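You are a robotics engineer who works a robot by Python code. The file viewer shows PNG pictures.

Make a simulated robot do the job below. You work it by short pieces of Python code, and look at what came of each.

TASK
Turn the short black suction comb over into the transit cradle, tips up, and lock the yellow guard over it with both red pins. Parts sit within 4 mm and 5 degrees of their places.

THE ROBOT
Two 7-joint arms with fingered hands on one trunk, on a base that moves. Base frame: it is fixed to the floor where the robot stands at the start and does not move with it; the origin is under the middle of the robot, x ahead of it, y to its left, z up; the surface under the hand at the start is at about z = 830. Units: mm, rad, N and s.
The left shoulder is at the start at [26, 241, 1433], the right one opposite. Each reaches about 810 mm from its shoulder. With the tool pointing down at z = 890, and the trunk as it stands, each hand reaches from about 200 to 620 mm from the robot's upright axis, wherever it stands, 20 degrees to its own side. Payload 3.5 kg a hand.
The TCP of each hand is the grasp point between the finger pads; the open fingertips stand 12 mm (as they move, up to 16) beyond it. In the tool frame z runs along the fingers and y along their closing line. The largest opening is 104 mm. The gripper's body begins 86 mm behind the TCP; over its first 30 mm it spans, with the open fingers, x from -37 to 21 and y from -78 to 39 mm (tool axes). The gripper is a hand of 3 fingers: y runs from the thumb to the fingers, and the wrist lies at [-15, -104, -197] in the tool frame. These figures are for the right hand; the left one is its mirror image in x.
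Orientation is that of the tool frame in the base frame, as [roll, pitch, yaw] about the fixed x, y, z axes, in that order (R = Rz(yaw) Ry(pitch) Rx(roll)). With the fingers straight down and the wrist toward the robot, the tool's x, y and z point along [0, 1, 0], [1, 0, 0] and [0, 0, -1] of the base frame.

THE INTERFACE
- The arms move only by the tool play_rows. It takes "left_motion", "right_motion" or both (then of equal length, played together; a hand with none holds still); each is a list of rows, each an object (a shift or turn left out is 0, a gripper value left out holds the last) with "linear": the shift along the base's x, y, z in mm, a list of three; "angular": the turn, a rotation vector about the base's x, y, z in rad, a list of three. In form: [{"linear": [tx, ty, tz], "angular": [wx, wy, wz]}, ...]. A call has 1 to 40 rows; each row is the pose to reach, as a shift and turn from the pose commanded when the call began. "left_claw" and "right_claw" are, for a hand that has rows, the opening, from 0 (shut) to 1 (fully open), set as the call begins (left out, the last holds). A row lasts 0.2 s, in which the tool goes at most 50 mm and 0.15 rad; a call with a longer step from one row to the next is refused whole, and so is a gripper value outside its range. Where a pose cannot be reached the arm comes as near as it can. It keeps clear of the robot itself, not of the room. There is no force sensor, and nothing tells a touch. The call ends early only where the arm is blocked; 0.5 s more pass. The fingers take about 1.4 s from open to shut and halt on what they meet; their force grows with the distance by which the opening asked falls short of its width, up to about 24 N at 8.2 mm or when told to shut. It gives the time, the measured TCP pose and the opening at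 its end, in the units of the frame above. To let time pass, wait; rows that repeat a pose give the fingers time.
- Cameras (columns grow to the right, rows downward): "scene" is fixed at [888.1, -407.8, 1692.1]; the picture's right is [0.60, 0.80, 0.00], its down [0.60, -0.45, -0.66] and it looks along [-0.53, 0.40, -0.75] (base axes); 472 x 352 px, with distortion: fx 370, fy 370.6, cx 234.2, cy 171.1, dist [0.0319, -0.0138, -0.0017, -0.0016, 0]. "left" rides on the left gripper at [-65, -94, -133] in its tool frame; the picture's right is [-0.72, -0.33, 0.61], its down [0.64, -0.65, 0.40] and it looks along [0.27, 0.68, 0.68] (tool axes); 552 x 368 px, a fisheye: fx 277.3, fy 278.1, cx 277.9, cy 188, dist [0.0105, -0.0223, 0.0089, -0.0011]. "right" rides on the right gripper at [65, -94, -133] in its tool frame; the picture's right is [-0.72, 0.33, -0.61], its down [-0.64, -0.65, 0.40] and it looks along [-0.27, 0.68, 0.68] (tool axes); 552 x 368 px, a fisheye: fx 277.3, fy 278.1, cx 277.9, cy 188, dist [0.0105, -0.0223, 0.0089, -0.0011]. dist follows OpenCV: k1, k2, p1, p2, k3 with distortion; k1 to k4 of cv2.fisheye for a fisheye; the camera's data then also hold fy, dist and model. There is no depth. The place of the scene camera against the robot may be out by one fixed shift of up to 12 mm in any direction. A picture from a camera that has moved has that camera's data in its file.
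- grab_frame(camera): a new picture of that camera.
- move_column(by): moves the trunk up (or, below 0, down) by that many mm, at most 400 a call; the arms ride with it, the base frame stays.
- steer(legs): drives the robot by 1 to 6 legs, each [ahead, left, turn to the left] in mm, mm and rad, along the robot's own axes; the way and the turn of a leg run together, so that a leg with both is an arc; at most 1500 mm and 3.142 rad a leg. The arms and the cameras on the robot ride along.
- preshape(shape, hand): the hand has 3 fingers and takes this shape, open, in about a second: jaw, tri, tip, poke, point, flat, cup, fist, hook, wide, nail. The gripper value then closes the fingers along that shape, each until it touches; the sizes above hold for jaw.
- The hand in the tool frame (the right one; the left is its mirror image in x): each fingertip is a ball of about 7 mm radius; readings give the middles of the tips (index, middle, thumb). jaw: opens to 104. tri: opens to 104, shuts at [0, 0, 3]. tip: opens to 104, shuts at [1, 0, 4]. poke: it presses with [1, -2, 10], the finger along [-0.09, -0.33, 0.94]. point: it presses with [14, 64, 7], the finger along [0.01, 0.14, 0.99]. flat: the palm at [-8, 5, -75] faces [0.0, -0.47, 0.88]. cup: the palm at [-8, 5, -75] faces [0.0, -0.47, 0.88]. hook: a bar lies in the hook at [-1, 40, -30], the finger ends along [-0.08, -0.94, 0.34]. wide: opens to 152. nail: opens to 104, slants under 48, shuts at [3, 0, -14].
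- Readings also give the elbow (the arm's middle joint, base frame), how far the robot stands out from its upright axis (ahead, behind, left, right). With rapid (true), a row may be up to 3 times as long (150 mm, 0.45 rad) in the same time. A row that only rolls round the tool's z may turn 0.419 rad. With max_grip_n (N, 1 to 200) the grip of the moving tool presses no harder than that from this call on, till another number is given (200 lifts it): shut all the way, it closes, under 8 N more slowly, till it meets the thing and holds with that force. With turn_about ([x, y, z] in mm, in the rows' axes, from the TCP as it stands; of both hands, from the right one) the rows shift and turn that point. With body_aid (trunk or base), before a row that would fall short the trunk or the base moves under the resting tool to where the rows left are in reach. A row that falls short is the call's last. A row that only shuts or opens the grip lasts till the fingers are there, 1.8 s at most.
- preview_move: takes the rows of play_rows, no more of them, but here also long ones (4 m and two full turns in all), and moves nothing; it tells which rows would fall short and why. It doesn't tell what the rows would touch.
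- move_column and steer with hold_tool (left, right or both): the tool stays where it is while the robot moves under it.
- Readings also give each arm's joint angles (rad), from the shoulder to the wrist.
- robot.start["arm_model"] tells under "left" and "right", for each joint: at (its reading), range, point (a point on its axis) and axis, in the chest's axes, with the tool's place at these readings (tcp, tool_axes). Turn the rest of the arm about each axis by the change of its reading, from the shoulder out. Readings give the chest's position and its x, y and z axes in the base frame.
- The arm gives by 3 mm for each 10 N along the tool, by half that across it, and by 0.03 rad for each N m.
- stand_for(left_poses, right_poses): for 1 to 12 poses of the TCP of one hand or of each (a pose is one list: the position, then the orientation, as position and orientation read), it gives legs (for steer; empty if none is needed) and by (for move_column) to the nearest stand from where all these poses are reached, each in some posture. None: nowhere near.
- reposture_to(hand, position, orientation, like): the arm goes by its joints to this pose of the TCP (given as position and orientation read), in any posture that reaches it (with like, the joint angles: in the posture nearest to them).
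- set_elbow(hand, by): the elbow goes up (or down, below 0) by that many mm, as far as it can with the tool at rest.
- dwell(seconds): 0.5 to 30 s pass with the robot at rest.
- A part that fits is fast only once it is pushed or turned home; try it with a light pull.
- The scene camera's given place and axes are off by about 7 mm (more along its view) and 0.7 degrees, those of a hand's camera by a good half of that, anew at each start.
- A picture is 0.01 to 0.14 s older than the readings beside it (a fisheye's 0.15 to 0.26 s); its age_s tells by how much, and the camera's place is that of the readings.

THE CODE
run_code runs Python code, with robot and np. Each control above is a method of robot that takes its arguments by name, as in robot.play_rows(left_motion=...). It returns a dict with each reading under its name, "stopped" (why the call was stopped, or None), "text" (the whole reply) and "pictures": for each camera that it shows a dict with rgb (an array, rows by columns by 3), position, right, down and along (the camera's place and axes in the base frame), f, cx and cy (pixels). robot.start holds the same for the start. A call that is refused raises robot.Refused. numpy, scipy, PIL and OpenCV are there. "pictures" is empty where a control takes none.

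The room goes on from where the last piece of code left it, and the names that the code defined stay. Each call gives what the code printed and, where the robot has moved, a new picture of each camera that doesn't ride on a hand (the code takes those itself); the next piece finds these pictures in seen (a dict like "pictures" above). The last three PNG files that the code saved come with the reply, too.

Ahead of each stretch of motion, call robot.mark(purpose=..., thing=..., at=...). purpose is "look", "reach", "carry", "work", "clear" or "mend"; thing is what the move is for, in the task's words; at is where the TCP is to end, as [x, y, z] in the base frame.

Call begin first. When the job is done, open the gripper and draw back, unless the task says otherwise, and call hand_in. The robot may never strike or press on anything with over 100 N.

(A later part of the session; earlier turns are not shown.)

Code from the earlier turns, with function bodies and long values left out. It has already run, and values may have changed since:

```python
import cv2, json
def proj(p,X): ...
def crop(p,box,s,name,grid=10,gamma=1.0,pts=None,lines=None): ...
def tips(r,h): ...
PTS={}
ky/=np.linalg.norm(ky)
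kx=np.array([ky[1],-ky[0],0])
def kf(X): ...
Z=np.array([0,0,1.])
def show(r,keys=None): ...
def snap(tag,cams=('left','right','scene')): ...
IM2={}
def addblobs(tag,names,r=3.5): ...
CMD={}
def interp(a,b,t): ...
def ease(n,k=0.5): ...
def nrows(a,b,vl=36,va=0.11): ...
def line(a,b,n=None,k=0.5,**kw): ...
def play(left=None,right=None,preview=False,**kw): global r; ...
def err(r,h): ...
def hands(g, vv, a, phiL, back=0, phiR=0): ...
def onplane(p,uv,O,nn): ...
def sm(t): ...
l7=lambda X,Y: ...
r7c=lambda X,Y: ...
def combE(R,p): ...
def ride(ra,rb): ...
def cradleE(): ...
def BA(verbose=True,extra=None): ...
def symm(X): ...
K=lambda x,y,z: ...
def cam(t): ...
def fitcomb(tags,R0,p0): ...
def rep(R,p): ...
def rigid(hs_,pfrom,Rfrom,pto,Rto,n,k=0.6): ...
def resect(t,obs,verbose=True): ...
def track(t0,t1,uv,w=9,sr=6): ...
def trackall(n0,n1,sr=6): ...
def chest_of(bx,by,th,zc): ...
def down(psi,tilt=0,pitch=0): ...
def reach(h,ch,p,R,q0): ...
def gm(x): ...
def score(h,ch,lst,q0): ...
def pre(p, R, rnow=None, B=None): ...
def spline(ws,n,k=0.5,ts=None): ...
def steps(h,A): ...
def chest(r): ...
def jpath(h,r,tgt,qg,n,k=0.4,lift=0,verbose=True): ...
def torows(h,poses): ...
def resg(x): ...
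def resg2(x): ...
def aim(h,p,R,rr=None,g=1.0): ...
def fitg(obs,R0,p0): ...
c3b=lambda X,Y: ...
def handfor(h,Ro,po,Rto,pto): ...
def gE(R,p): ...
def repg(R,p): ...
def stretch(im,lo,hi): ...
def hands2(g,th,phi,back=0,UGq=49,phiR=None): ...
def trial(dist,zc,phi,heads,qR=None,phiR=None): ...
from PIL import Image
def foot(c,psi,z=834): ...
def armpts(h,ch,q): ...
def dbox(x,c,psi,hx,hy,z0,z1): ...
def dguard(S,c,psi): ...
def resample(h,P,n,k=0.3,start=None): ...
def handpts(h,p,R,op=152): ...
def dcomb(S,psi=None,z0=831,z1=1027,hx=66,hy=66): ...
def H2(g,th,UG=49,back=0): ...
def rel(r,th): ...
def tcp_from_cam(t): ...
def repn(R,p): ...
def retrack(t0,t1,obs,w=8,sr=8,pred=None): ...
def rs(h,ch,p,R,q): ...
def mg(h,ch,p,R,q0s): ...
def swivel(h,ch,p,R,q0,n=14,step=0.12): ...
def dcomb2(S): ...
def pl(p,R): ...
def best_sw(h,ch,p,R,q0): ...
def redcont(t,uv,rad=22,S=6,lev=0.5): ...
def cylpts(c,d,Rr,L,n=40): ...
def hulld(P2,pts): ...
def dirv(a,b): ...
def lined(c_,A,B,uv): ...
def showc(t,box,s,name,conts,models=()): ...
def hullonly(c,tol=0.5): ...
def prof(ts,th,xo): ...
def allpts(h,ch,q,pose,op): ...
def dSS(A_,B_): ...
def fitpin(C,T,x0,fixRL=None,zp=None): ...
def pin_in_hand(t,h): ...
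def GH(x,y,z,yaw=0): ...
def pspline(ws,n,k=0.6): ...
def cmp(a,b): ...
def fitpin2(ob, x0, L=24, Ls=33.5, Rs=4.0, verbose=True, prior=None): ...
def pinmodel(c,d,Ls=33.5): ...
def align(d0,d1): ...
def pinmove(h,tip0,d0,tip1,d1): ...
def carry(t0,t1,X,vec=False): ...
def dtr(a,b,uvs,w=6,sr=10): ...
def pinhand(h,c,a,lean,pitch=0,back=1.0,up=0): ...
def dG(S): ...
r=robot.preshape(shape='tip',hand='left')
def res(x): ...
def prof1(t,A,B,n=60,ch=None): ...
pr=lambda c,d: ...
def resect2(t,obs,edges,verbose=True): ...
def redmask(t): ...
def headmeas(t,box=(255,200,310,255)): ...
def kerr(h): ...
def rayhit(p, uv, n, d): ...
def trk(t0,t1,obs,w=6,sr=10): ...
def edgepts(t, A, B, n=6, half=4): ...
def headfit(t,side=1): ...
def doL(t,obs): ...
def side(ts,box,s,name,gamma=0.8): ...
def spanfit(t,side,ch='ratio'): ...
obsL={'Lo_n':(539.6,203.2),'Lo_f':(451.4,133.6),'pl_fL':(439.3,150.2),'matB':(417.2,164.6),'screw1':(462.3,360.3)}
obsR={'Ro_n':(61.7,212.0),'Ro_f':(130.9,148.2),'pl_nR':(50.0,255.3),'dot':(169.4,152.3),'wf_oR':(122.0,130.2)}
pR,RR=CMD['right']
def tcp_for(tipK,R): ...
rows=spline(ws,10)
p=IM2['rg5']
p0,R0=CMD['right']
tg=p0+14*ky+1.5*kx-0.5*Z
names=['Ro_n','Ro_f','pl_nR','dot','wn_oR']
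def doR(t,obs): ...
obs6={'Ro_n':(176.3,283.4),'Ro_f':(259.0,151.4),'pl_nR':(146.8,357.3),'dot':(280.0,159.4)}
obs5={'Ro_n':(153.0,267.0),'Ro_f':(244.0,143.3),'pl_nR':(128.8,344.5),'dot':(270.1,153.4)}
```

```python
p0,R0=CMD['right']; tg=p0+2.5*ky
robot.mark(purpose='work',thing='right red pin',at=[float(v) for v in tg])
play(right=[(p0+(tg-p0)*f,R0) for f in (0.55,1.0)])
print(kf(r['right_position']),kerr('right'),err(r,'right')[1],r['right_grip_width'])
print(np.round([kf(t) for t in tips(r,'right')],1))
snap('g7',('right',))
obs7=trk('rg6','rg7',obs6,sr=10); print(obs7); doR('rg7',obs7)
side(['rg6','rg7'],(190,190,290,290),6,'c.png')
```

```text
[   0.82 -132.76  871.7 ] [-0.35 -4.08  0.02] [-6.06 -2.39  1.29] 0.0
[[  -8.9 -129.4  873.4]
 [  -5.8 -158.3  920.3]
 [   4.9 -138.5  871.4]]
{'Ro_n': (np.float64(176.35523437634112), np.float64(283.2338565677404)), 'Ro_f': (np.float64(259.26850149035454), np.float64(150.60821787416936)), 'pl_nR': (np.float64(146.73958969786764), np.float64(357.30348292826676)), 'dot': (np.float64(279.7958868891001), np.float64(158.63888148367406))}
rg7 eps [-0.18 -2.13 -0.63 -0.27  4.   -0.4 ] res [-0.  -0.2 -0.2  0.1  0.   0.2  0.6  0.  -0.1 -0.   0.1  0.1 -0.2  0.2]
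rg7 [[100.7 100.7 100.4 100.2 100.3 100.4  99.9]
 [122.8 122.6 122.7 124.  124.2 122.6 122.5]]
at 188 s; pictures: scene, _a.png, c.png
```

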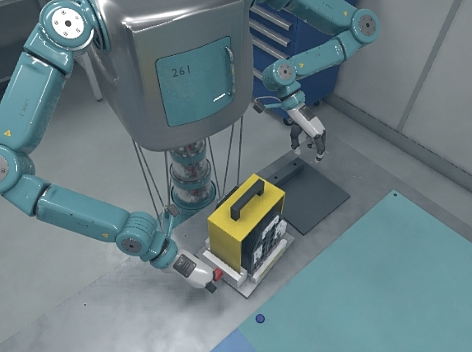

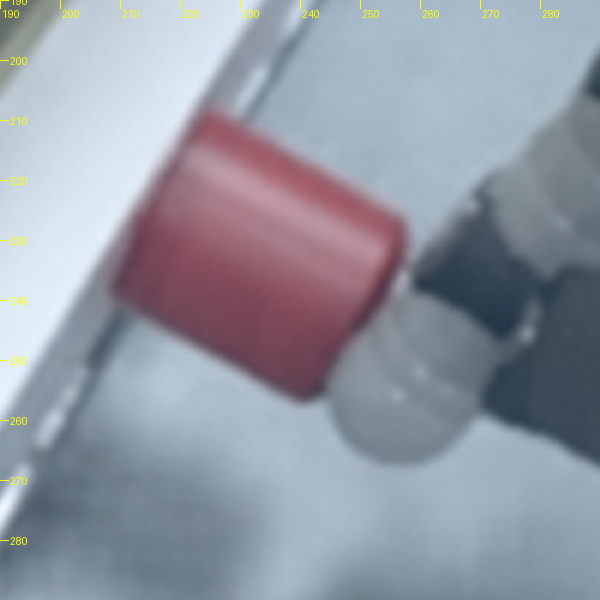

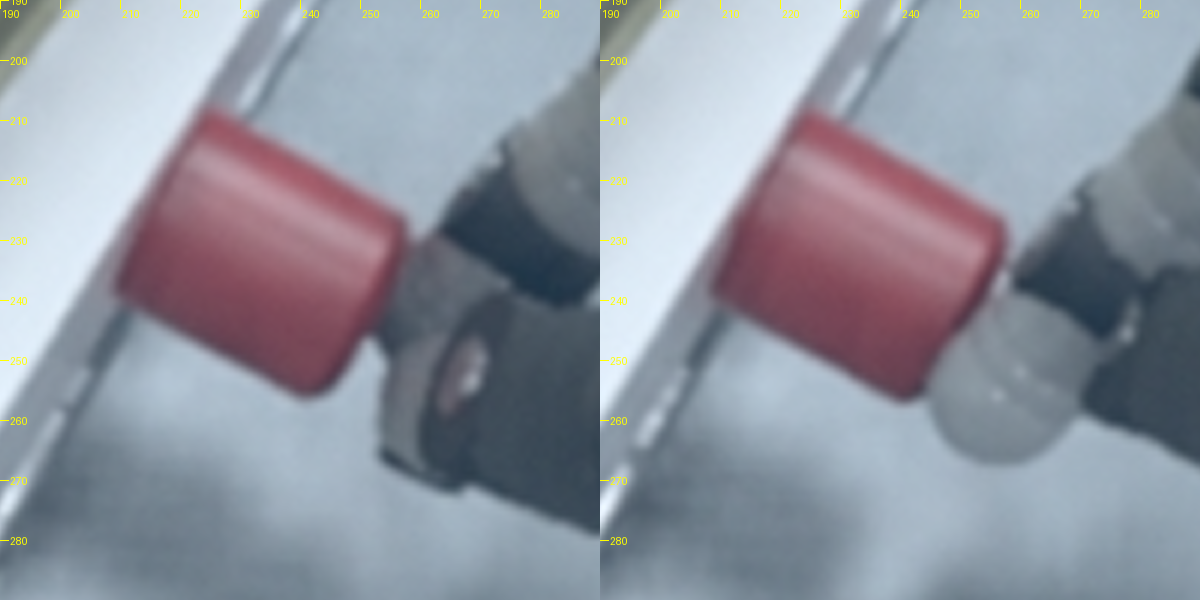

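```python
p0,R0=CMD['right']
endR=(K(-35,-255,1000),RR)
robot.mark(purpose='clear',thing='right red pin',at=[float(v) for v in endR[0]])
b=p0-26*ky+5*Z
rows2=spline([(b,R0),(K(-12,-200,920),interp((b,R0),endR,0.45)[1]),endR],7)
play(right=[(p0-8*ky,R0),(b,R0)])
play(right=rows2,right_claw=0.6)
show(r); print(r['right_fingertips'])
snap('g8')
for c in 'lrs':
    p=IM2[c+'g8']; h,w=p['rgb'].shape[:2]
    crop(p,(0,0,w,h),2,f'g8{c}.png',grid=50,gamma=0.8)
```

```text
stopped: None
  clock 190.7
  left_position [446.5, 165.9, 970.3]
  left_orientation [2.971, 0.089, 1.798]
  left_grip_width 46.1
  left_joint angles [0.904, 0.908, -1.625, 2.477, -0.003, -1.716, 1.861]
  left_elbow [309.3, 440.7, 1172.0]
  right_position [540.8, -346.7, 999.9]
  right_orientation [3.053, -0.176, 1.835]
  right_grip_width 63.0
  right_joint angles [0.991, 1.302, -1.258, 1.88, 1.232, -0.583, 0.382]
  right_elbow [189.6, -538.0, 1257.4]
  robot x, y, heading [89.2, -2.9, -0.059]
  chest position [108.3, -5.8, 1313.3]
[[0.5, 38.0, 3.9], [-8.8, -4.1, -46.6], [0.7, -38.9, 2.6]]
at 191 s; pictures: scene, g8l.png, g8r.png, g8s.png
```

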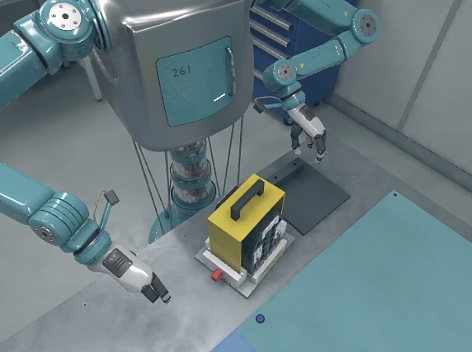

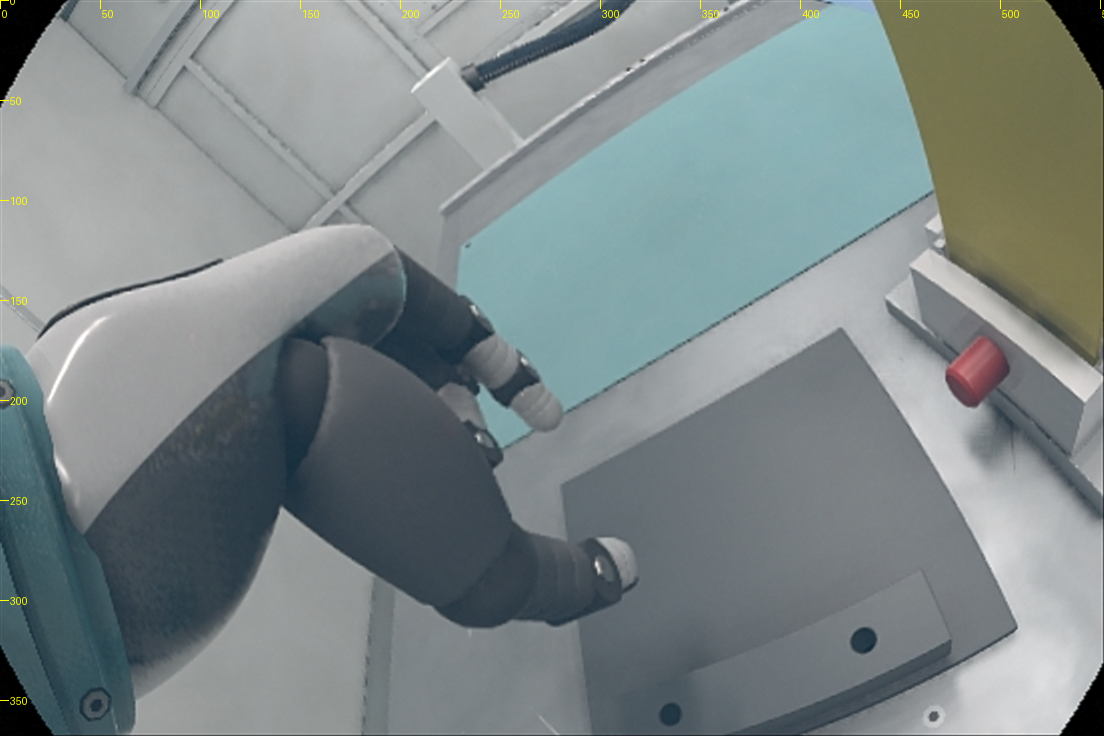

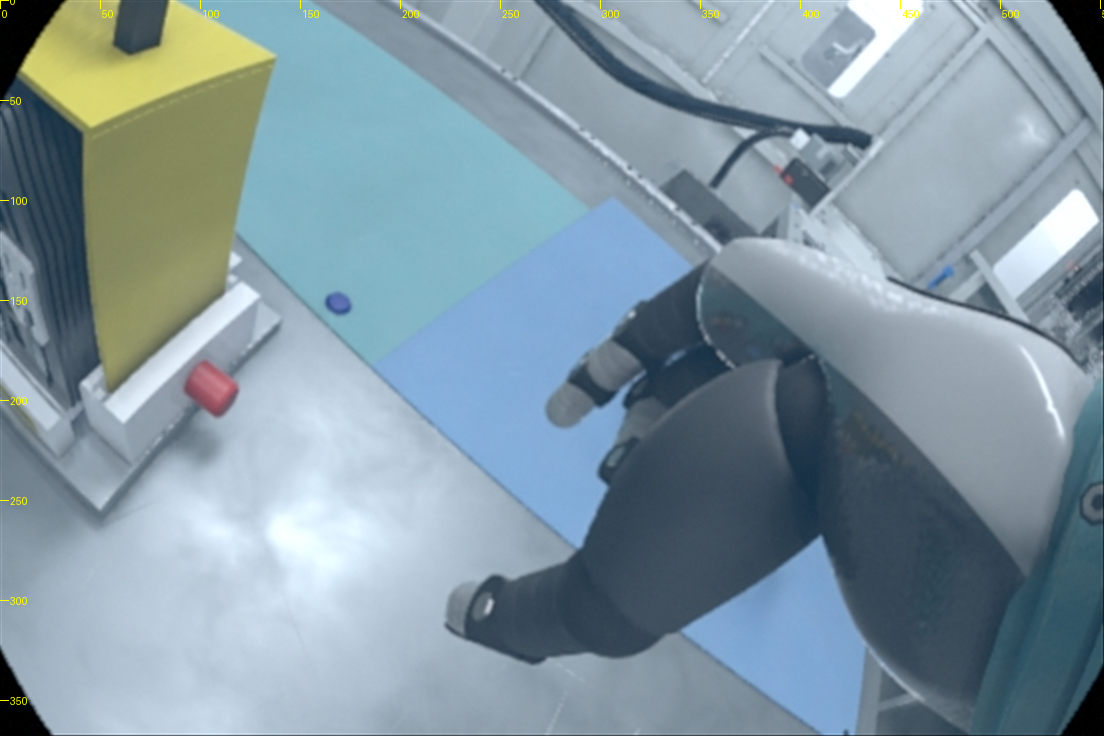

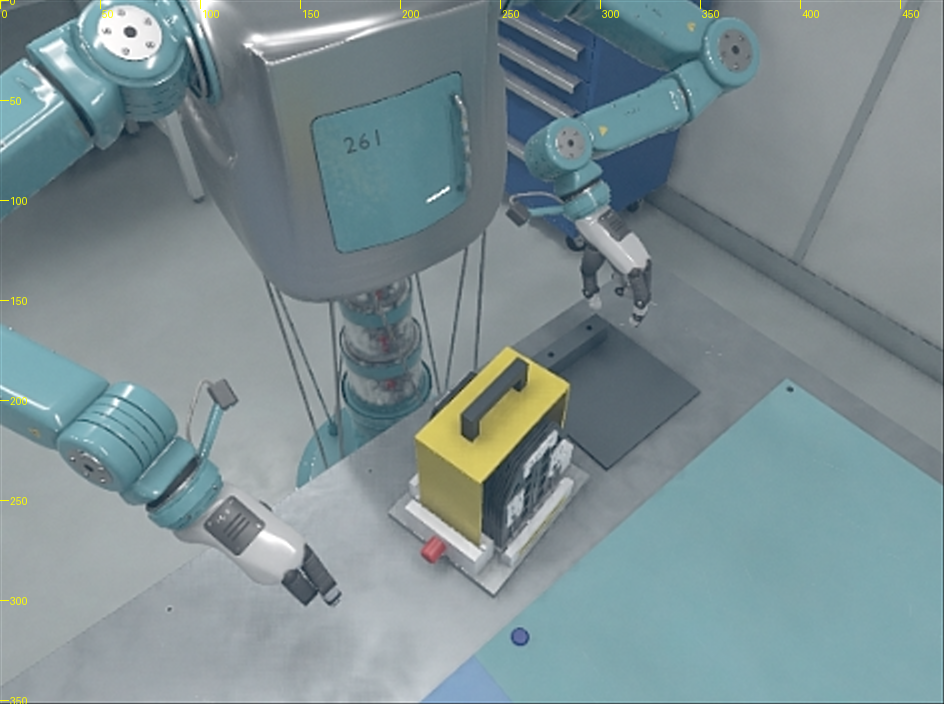

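```python
oR=trk('rg4','rg8',obsR,sr=8); resect('rg8',oR); print(spanfit('rg8',-1))
oL=trk('lg4','lg8',obsL,w=5,sr=7); print(oL.keys()); resect('lg8',oL); print(spanfit('lg8',1))
crop(cam('lg8'),(450,150,520,220),12,'c.png',gamma=0.8,pts=cylpts(K(0,112.45,868.7),ky,11,23.5,24))
crop(cam('rg8'),(70,160,140,230),12,'d.png',gamma=0.8,pts=cylpts(K(0,-112.45,868.7),ky,11,23.5,24))
crop(IM2['sg8'],(180,160,310,310),7,'e.png',gamma=0.7)
```

```text
rg8 eps [-1.14 -0.6   0.18 -0.34 -0.51  1.43] res [ 0.1 -0.  -0.2  0.2 -0.1 -0.3  0.5  0.1 -0.4  0. ]
[[102.3 122.6]
 [101.9 122.2]
 [101.6 122.2]]
dict_keys(['Lo_n', 'Lo_f', 'pl_fL', 'matB', 'screw1'])
lg8 eps [ 2.26 -1.21 -0.25 -0.65  3.71 -4.05] res [-0.1  0.1 -0.3 -0.3 -0.2 -0.5  0.9  1.2  0.2 -0.1]
[[101.9 122.7]
 [101.3 123.2]
 [101.3 123.1]]
at 191 s; pictures: c.png, d.png, e.png
```

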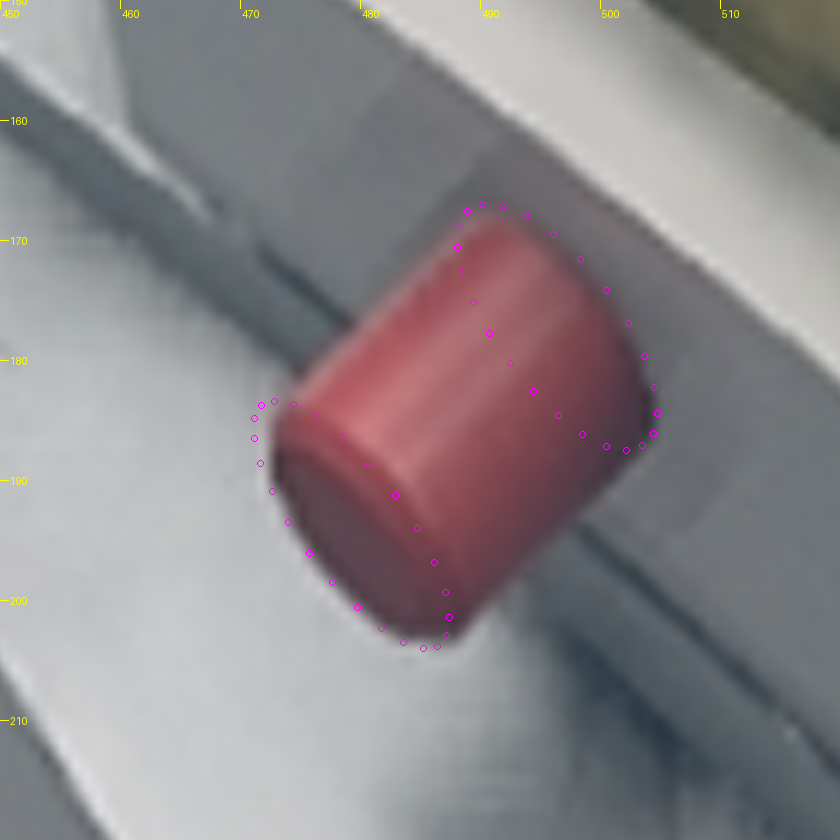

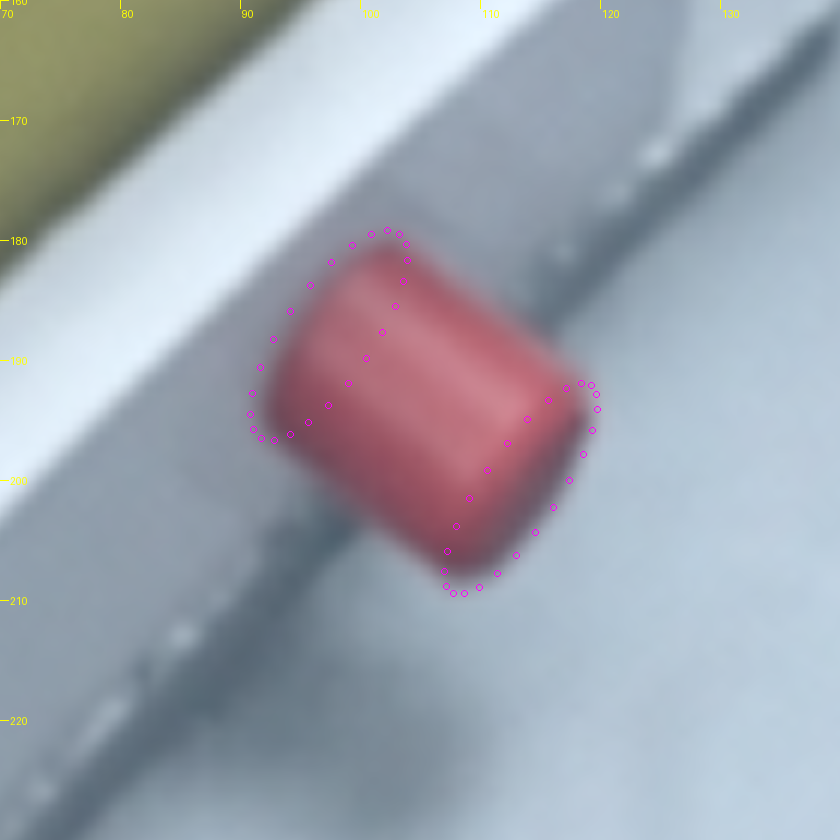

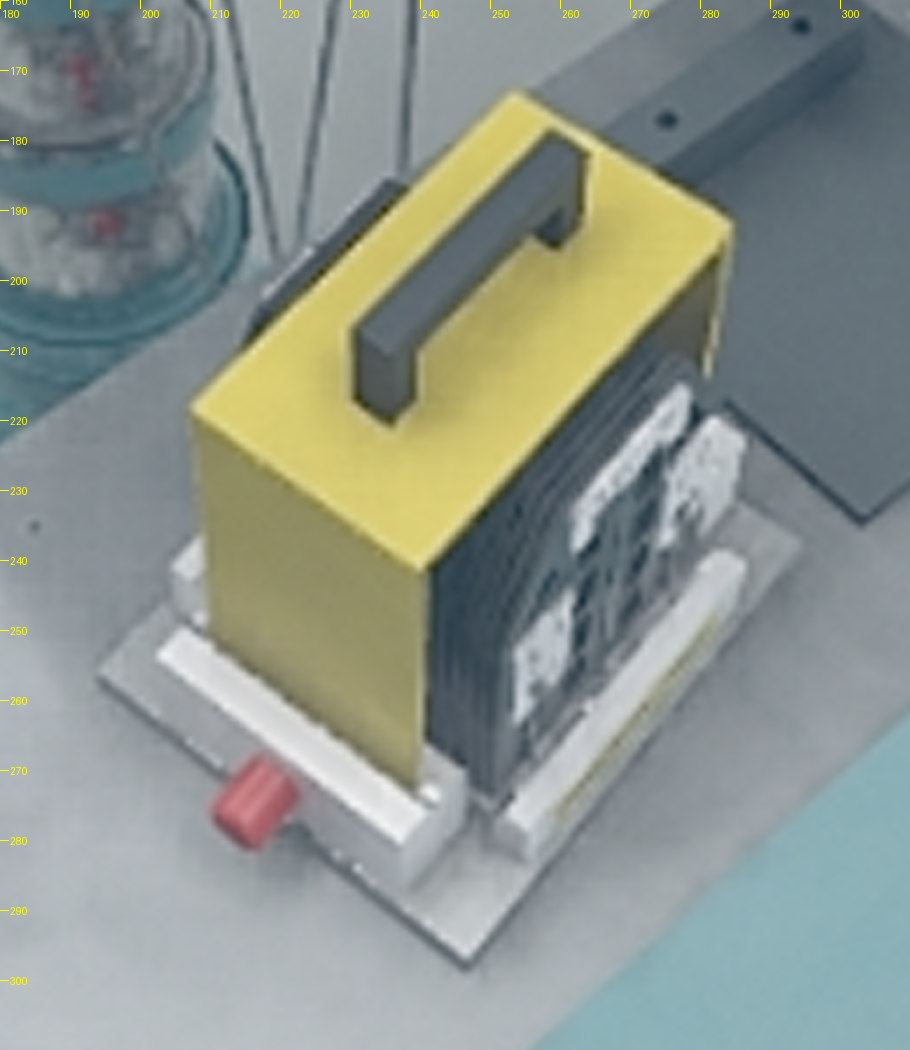

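```python
a=robot.start['pictures']['scene']['rgb']; b=IM2['sg8']['rgb']
C=Image.fromarray(np.hstack([a,b])).resize((472*3,352*3//2),Image.BICUBIC); C.save('c.png')
print([k for k in IM2 if k[0]=='s'][-25:])
gl=[]
for s in (-1,1):
    gl+=[(K(-47,s*84,1031),K(47,s*84,1031)),(K(s*47,-84,1031),K(s*47,84,1031))]
    gl+=[(K(47*s,-84,1031),K(47*s,-84,890))]
crop(cam('rg8'),(0,0,190,280),4,'d.png',gamma=0.8,lines=gl)
ks=[k for k in IM2 if k[0]=='s']
for k in ['sf0','se5','se0','sd9','sd5']:
    if k in IM2: dtr(k,'sg8',[(257,252),(281,227),(268,225),(240,241),(247,297)],w=5,sr=4)
```

```text
['sd0', 'sd1', 'sd2', 'sd3', 'sd4', 'sd5', 'sd6', 'sd7', 'sd8', 'sd9', 'se0', 'se1', 'se2', 'se3', 'se4', 'se5', 'se6', 'sf0', 'sf1', 'sf2', 'sf3', 'sg0', 'sg4', 'sg5', 'sg8']
sg8 (257, 252) [-0.01 -0.01] 0.97
sg8 (281, 227) [0.05 0.03] 0.93
sg8 (268, 225) [-0.05 -0.07] 0.99
sg8 (240, 241) [0.1  0.08] 1.0
sg8 (247, 297) [-0.   -0.01] 1.0
sg8 (257, 252) [-0.02 -0.05] 1.0
sg8 (281, 227) [0.04 0.01] 1.0
sg8 (268, 225) [-0.08 -0.1 ] 0.99
sg8 (240, 241) [0.15 0.1 ] 0.99
sg8 (247, 297) [ 0.01 -0.02] 1.0
sg8 (257, 252) [-0.04 -0.03] 0.96
sg8 (281, 227) [0.08 0.05] 0.93
sg8 (268, 225) [-0.16 -0.2 ] 0.96
sg8 (240, 241) None 0
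sg8 (247, 297) [-0.01 -0.  ] 1.0
sg8 (257, 252) [-0.03 -0.07] 0.99
sg8 (281, 227) [ 0.04 -0.02] 0.76
sg8 (268, 225) [-0.14 -0.17] 0.98
sg8 (240, 241) None 0
sg8 (247, 297) [0.   0.01] 1.0
sg8 (257, 252) [-0.03 -0.05] 0.95
sg8 (281, 227) [0.08 0.06] 0.92
sg8 (268, 225) [-0.18 -0.23] 0.96
sg8 (240, 241) None 0
sg8 (247, 297) [0.   0.01] 1.0
at 191 s; pictures: c.png, d.png
```

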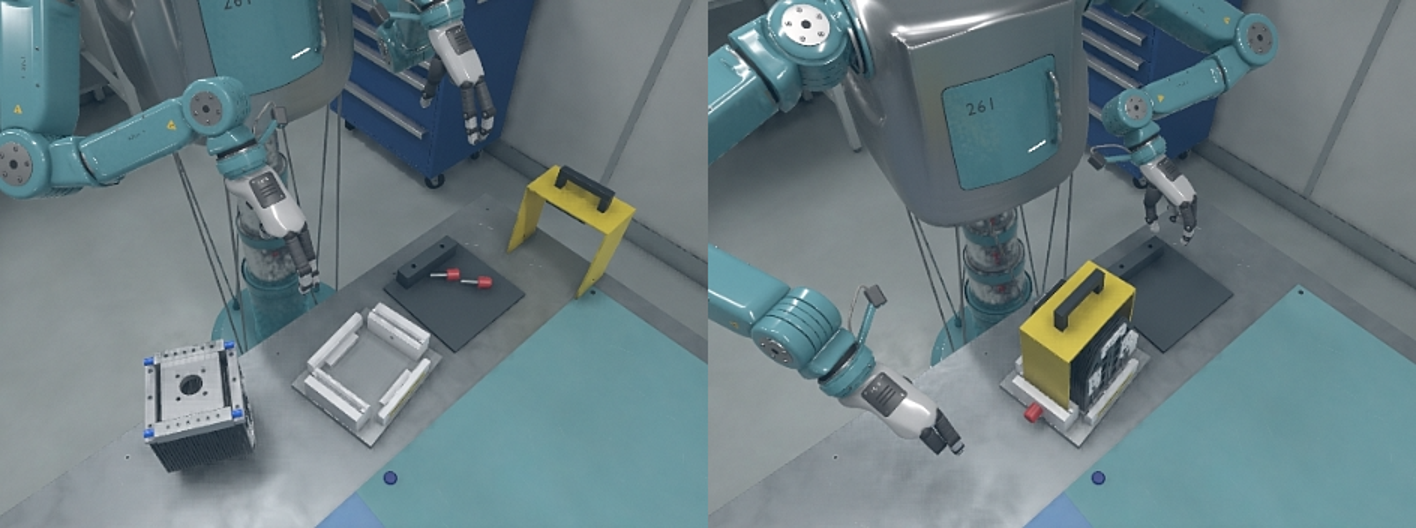

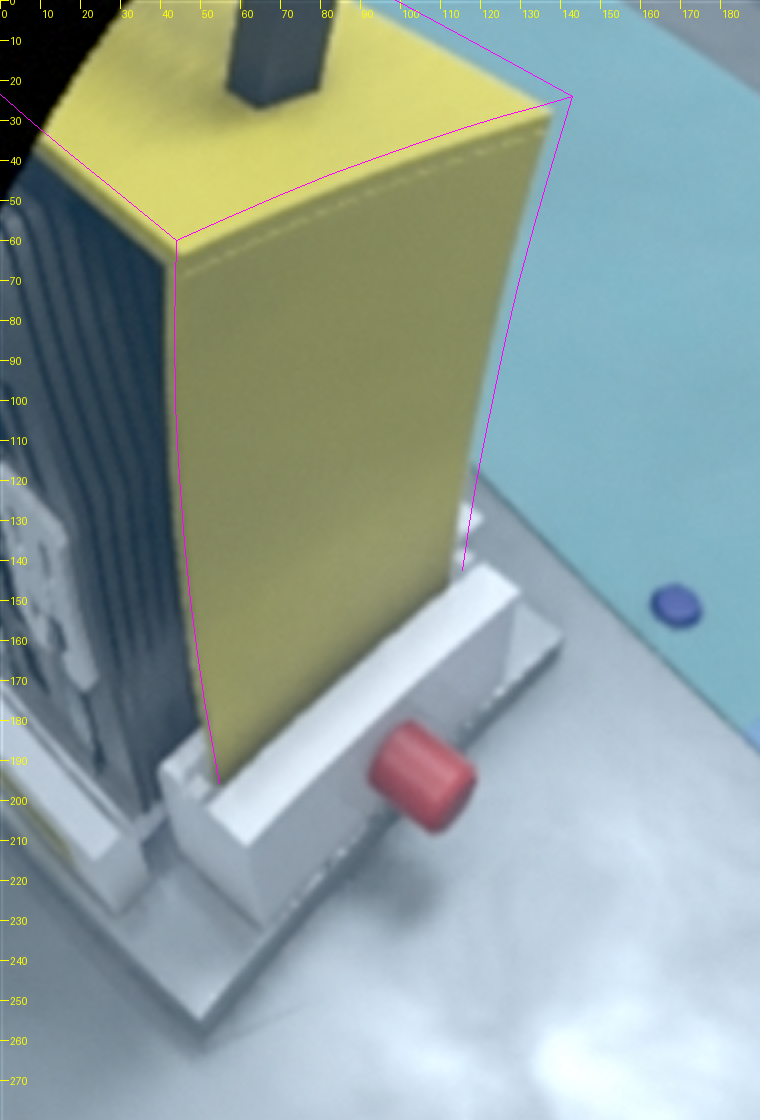

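Request:
hand_in()

```text
Handed in.
```

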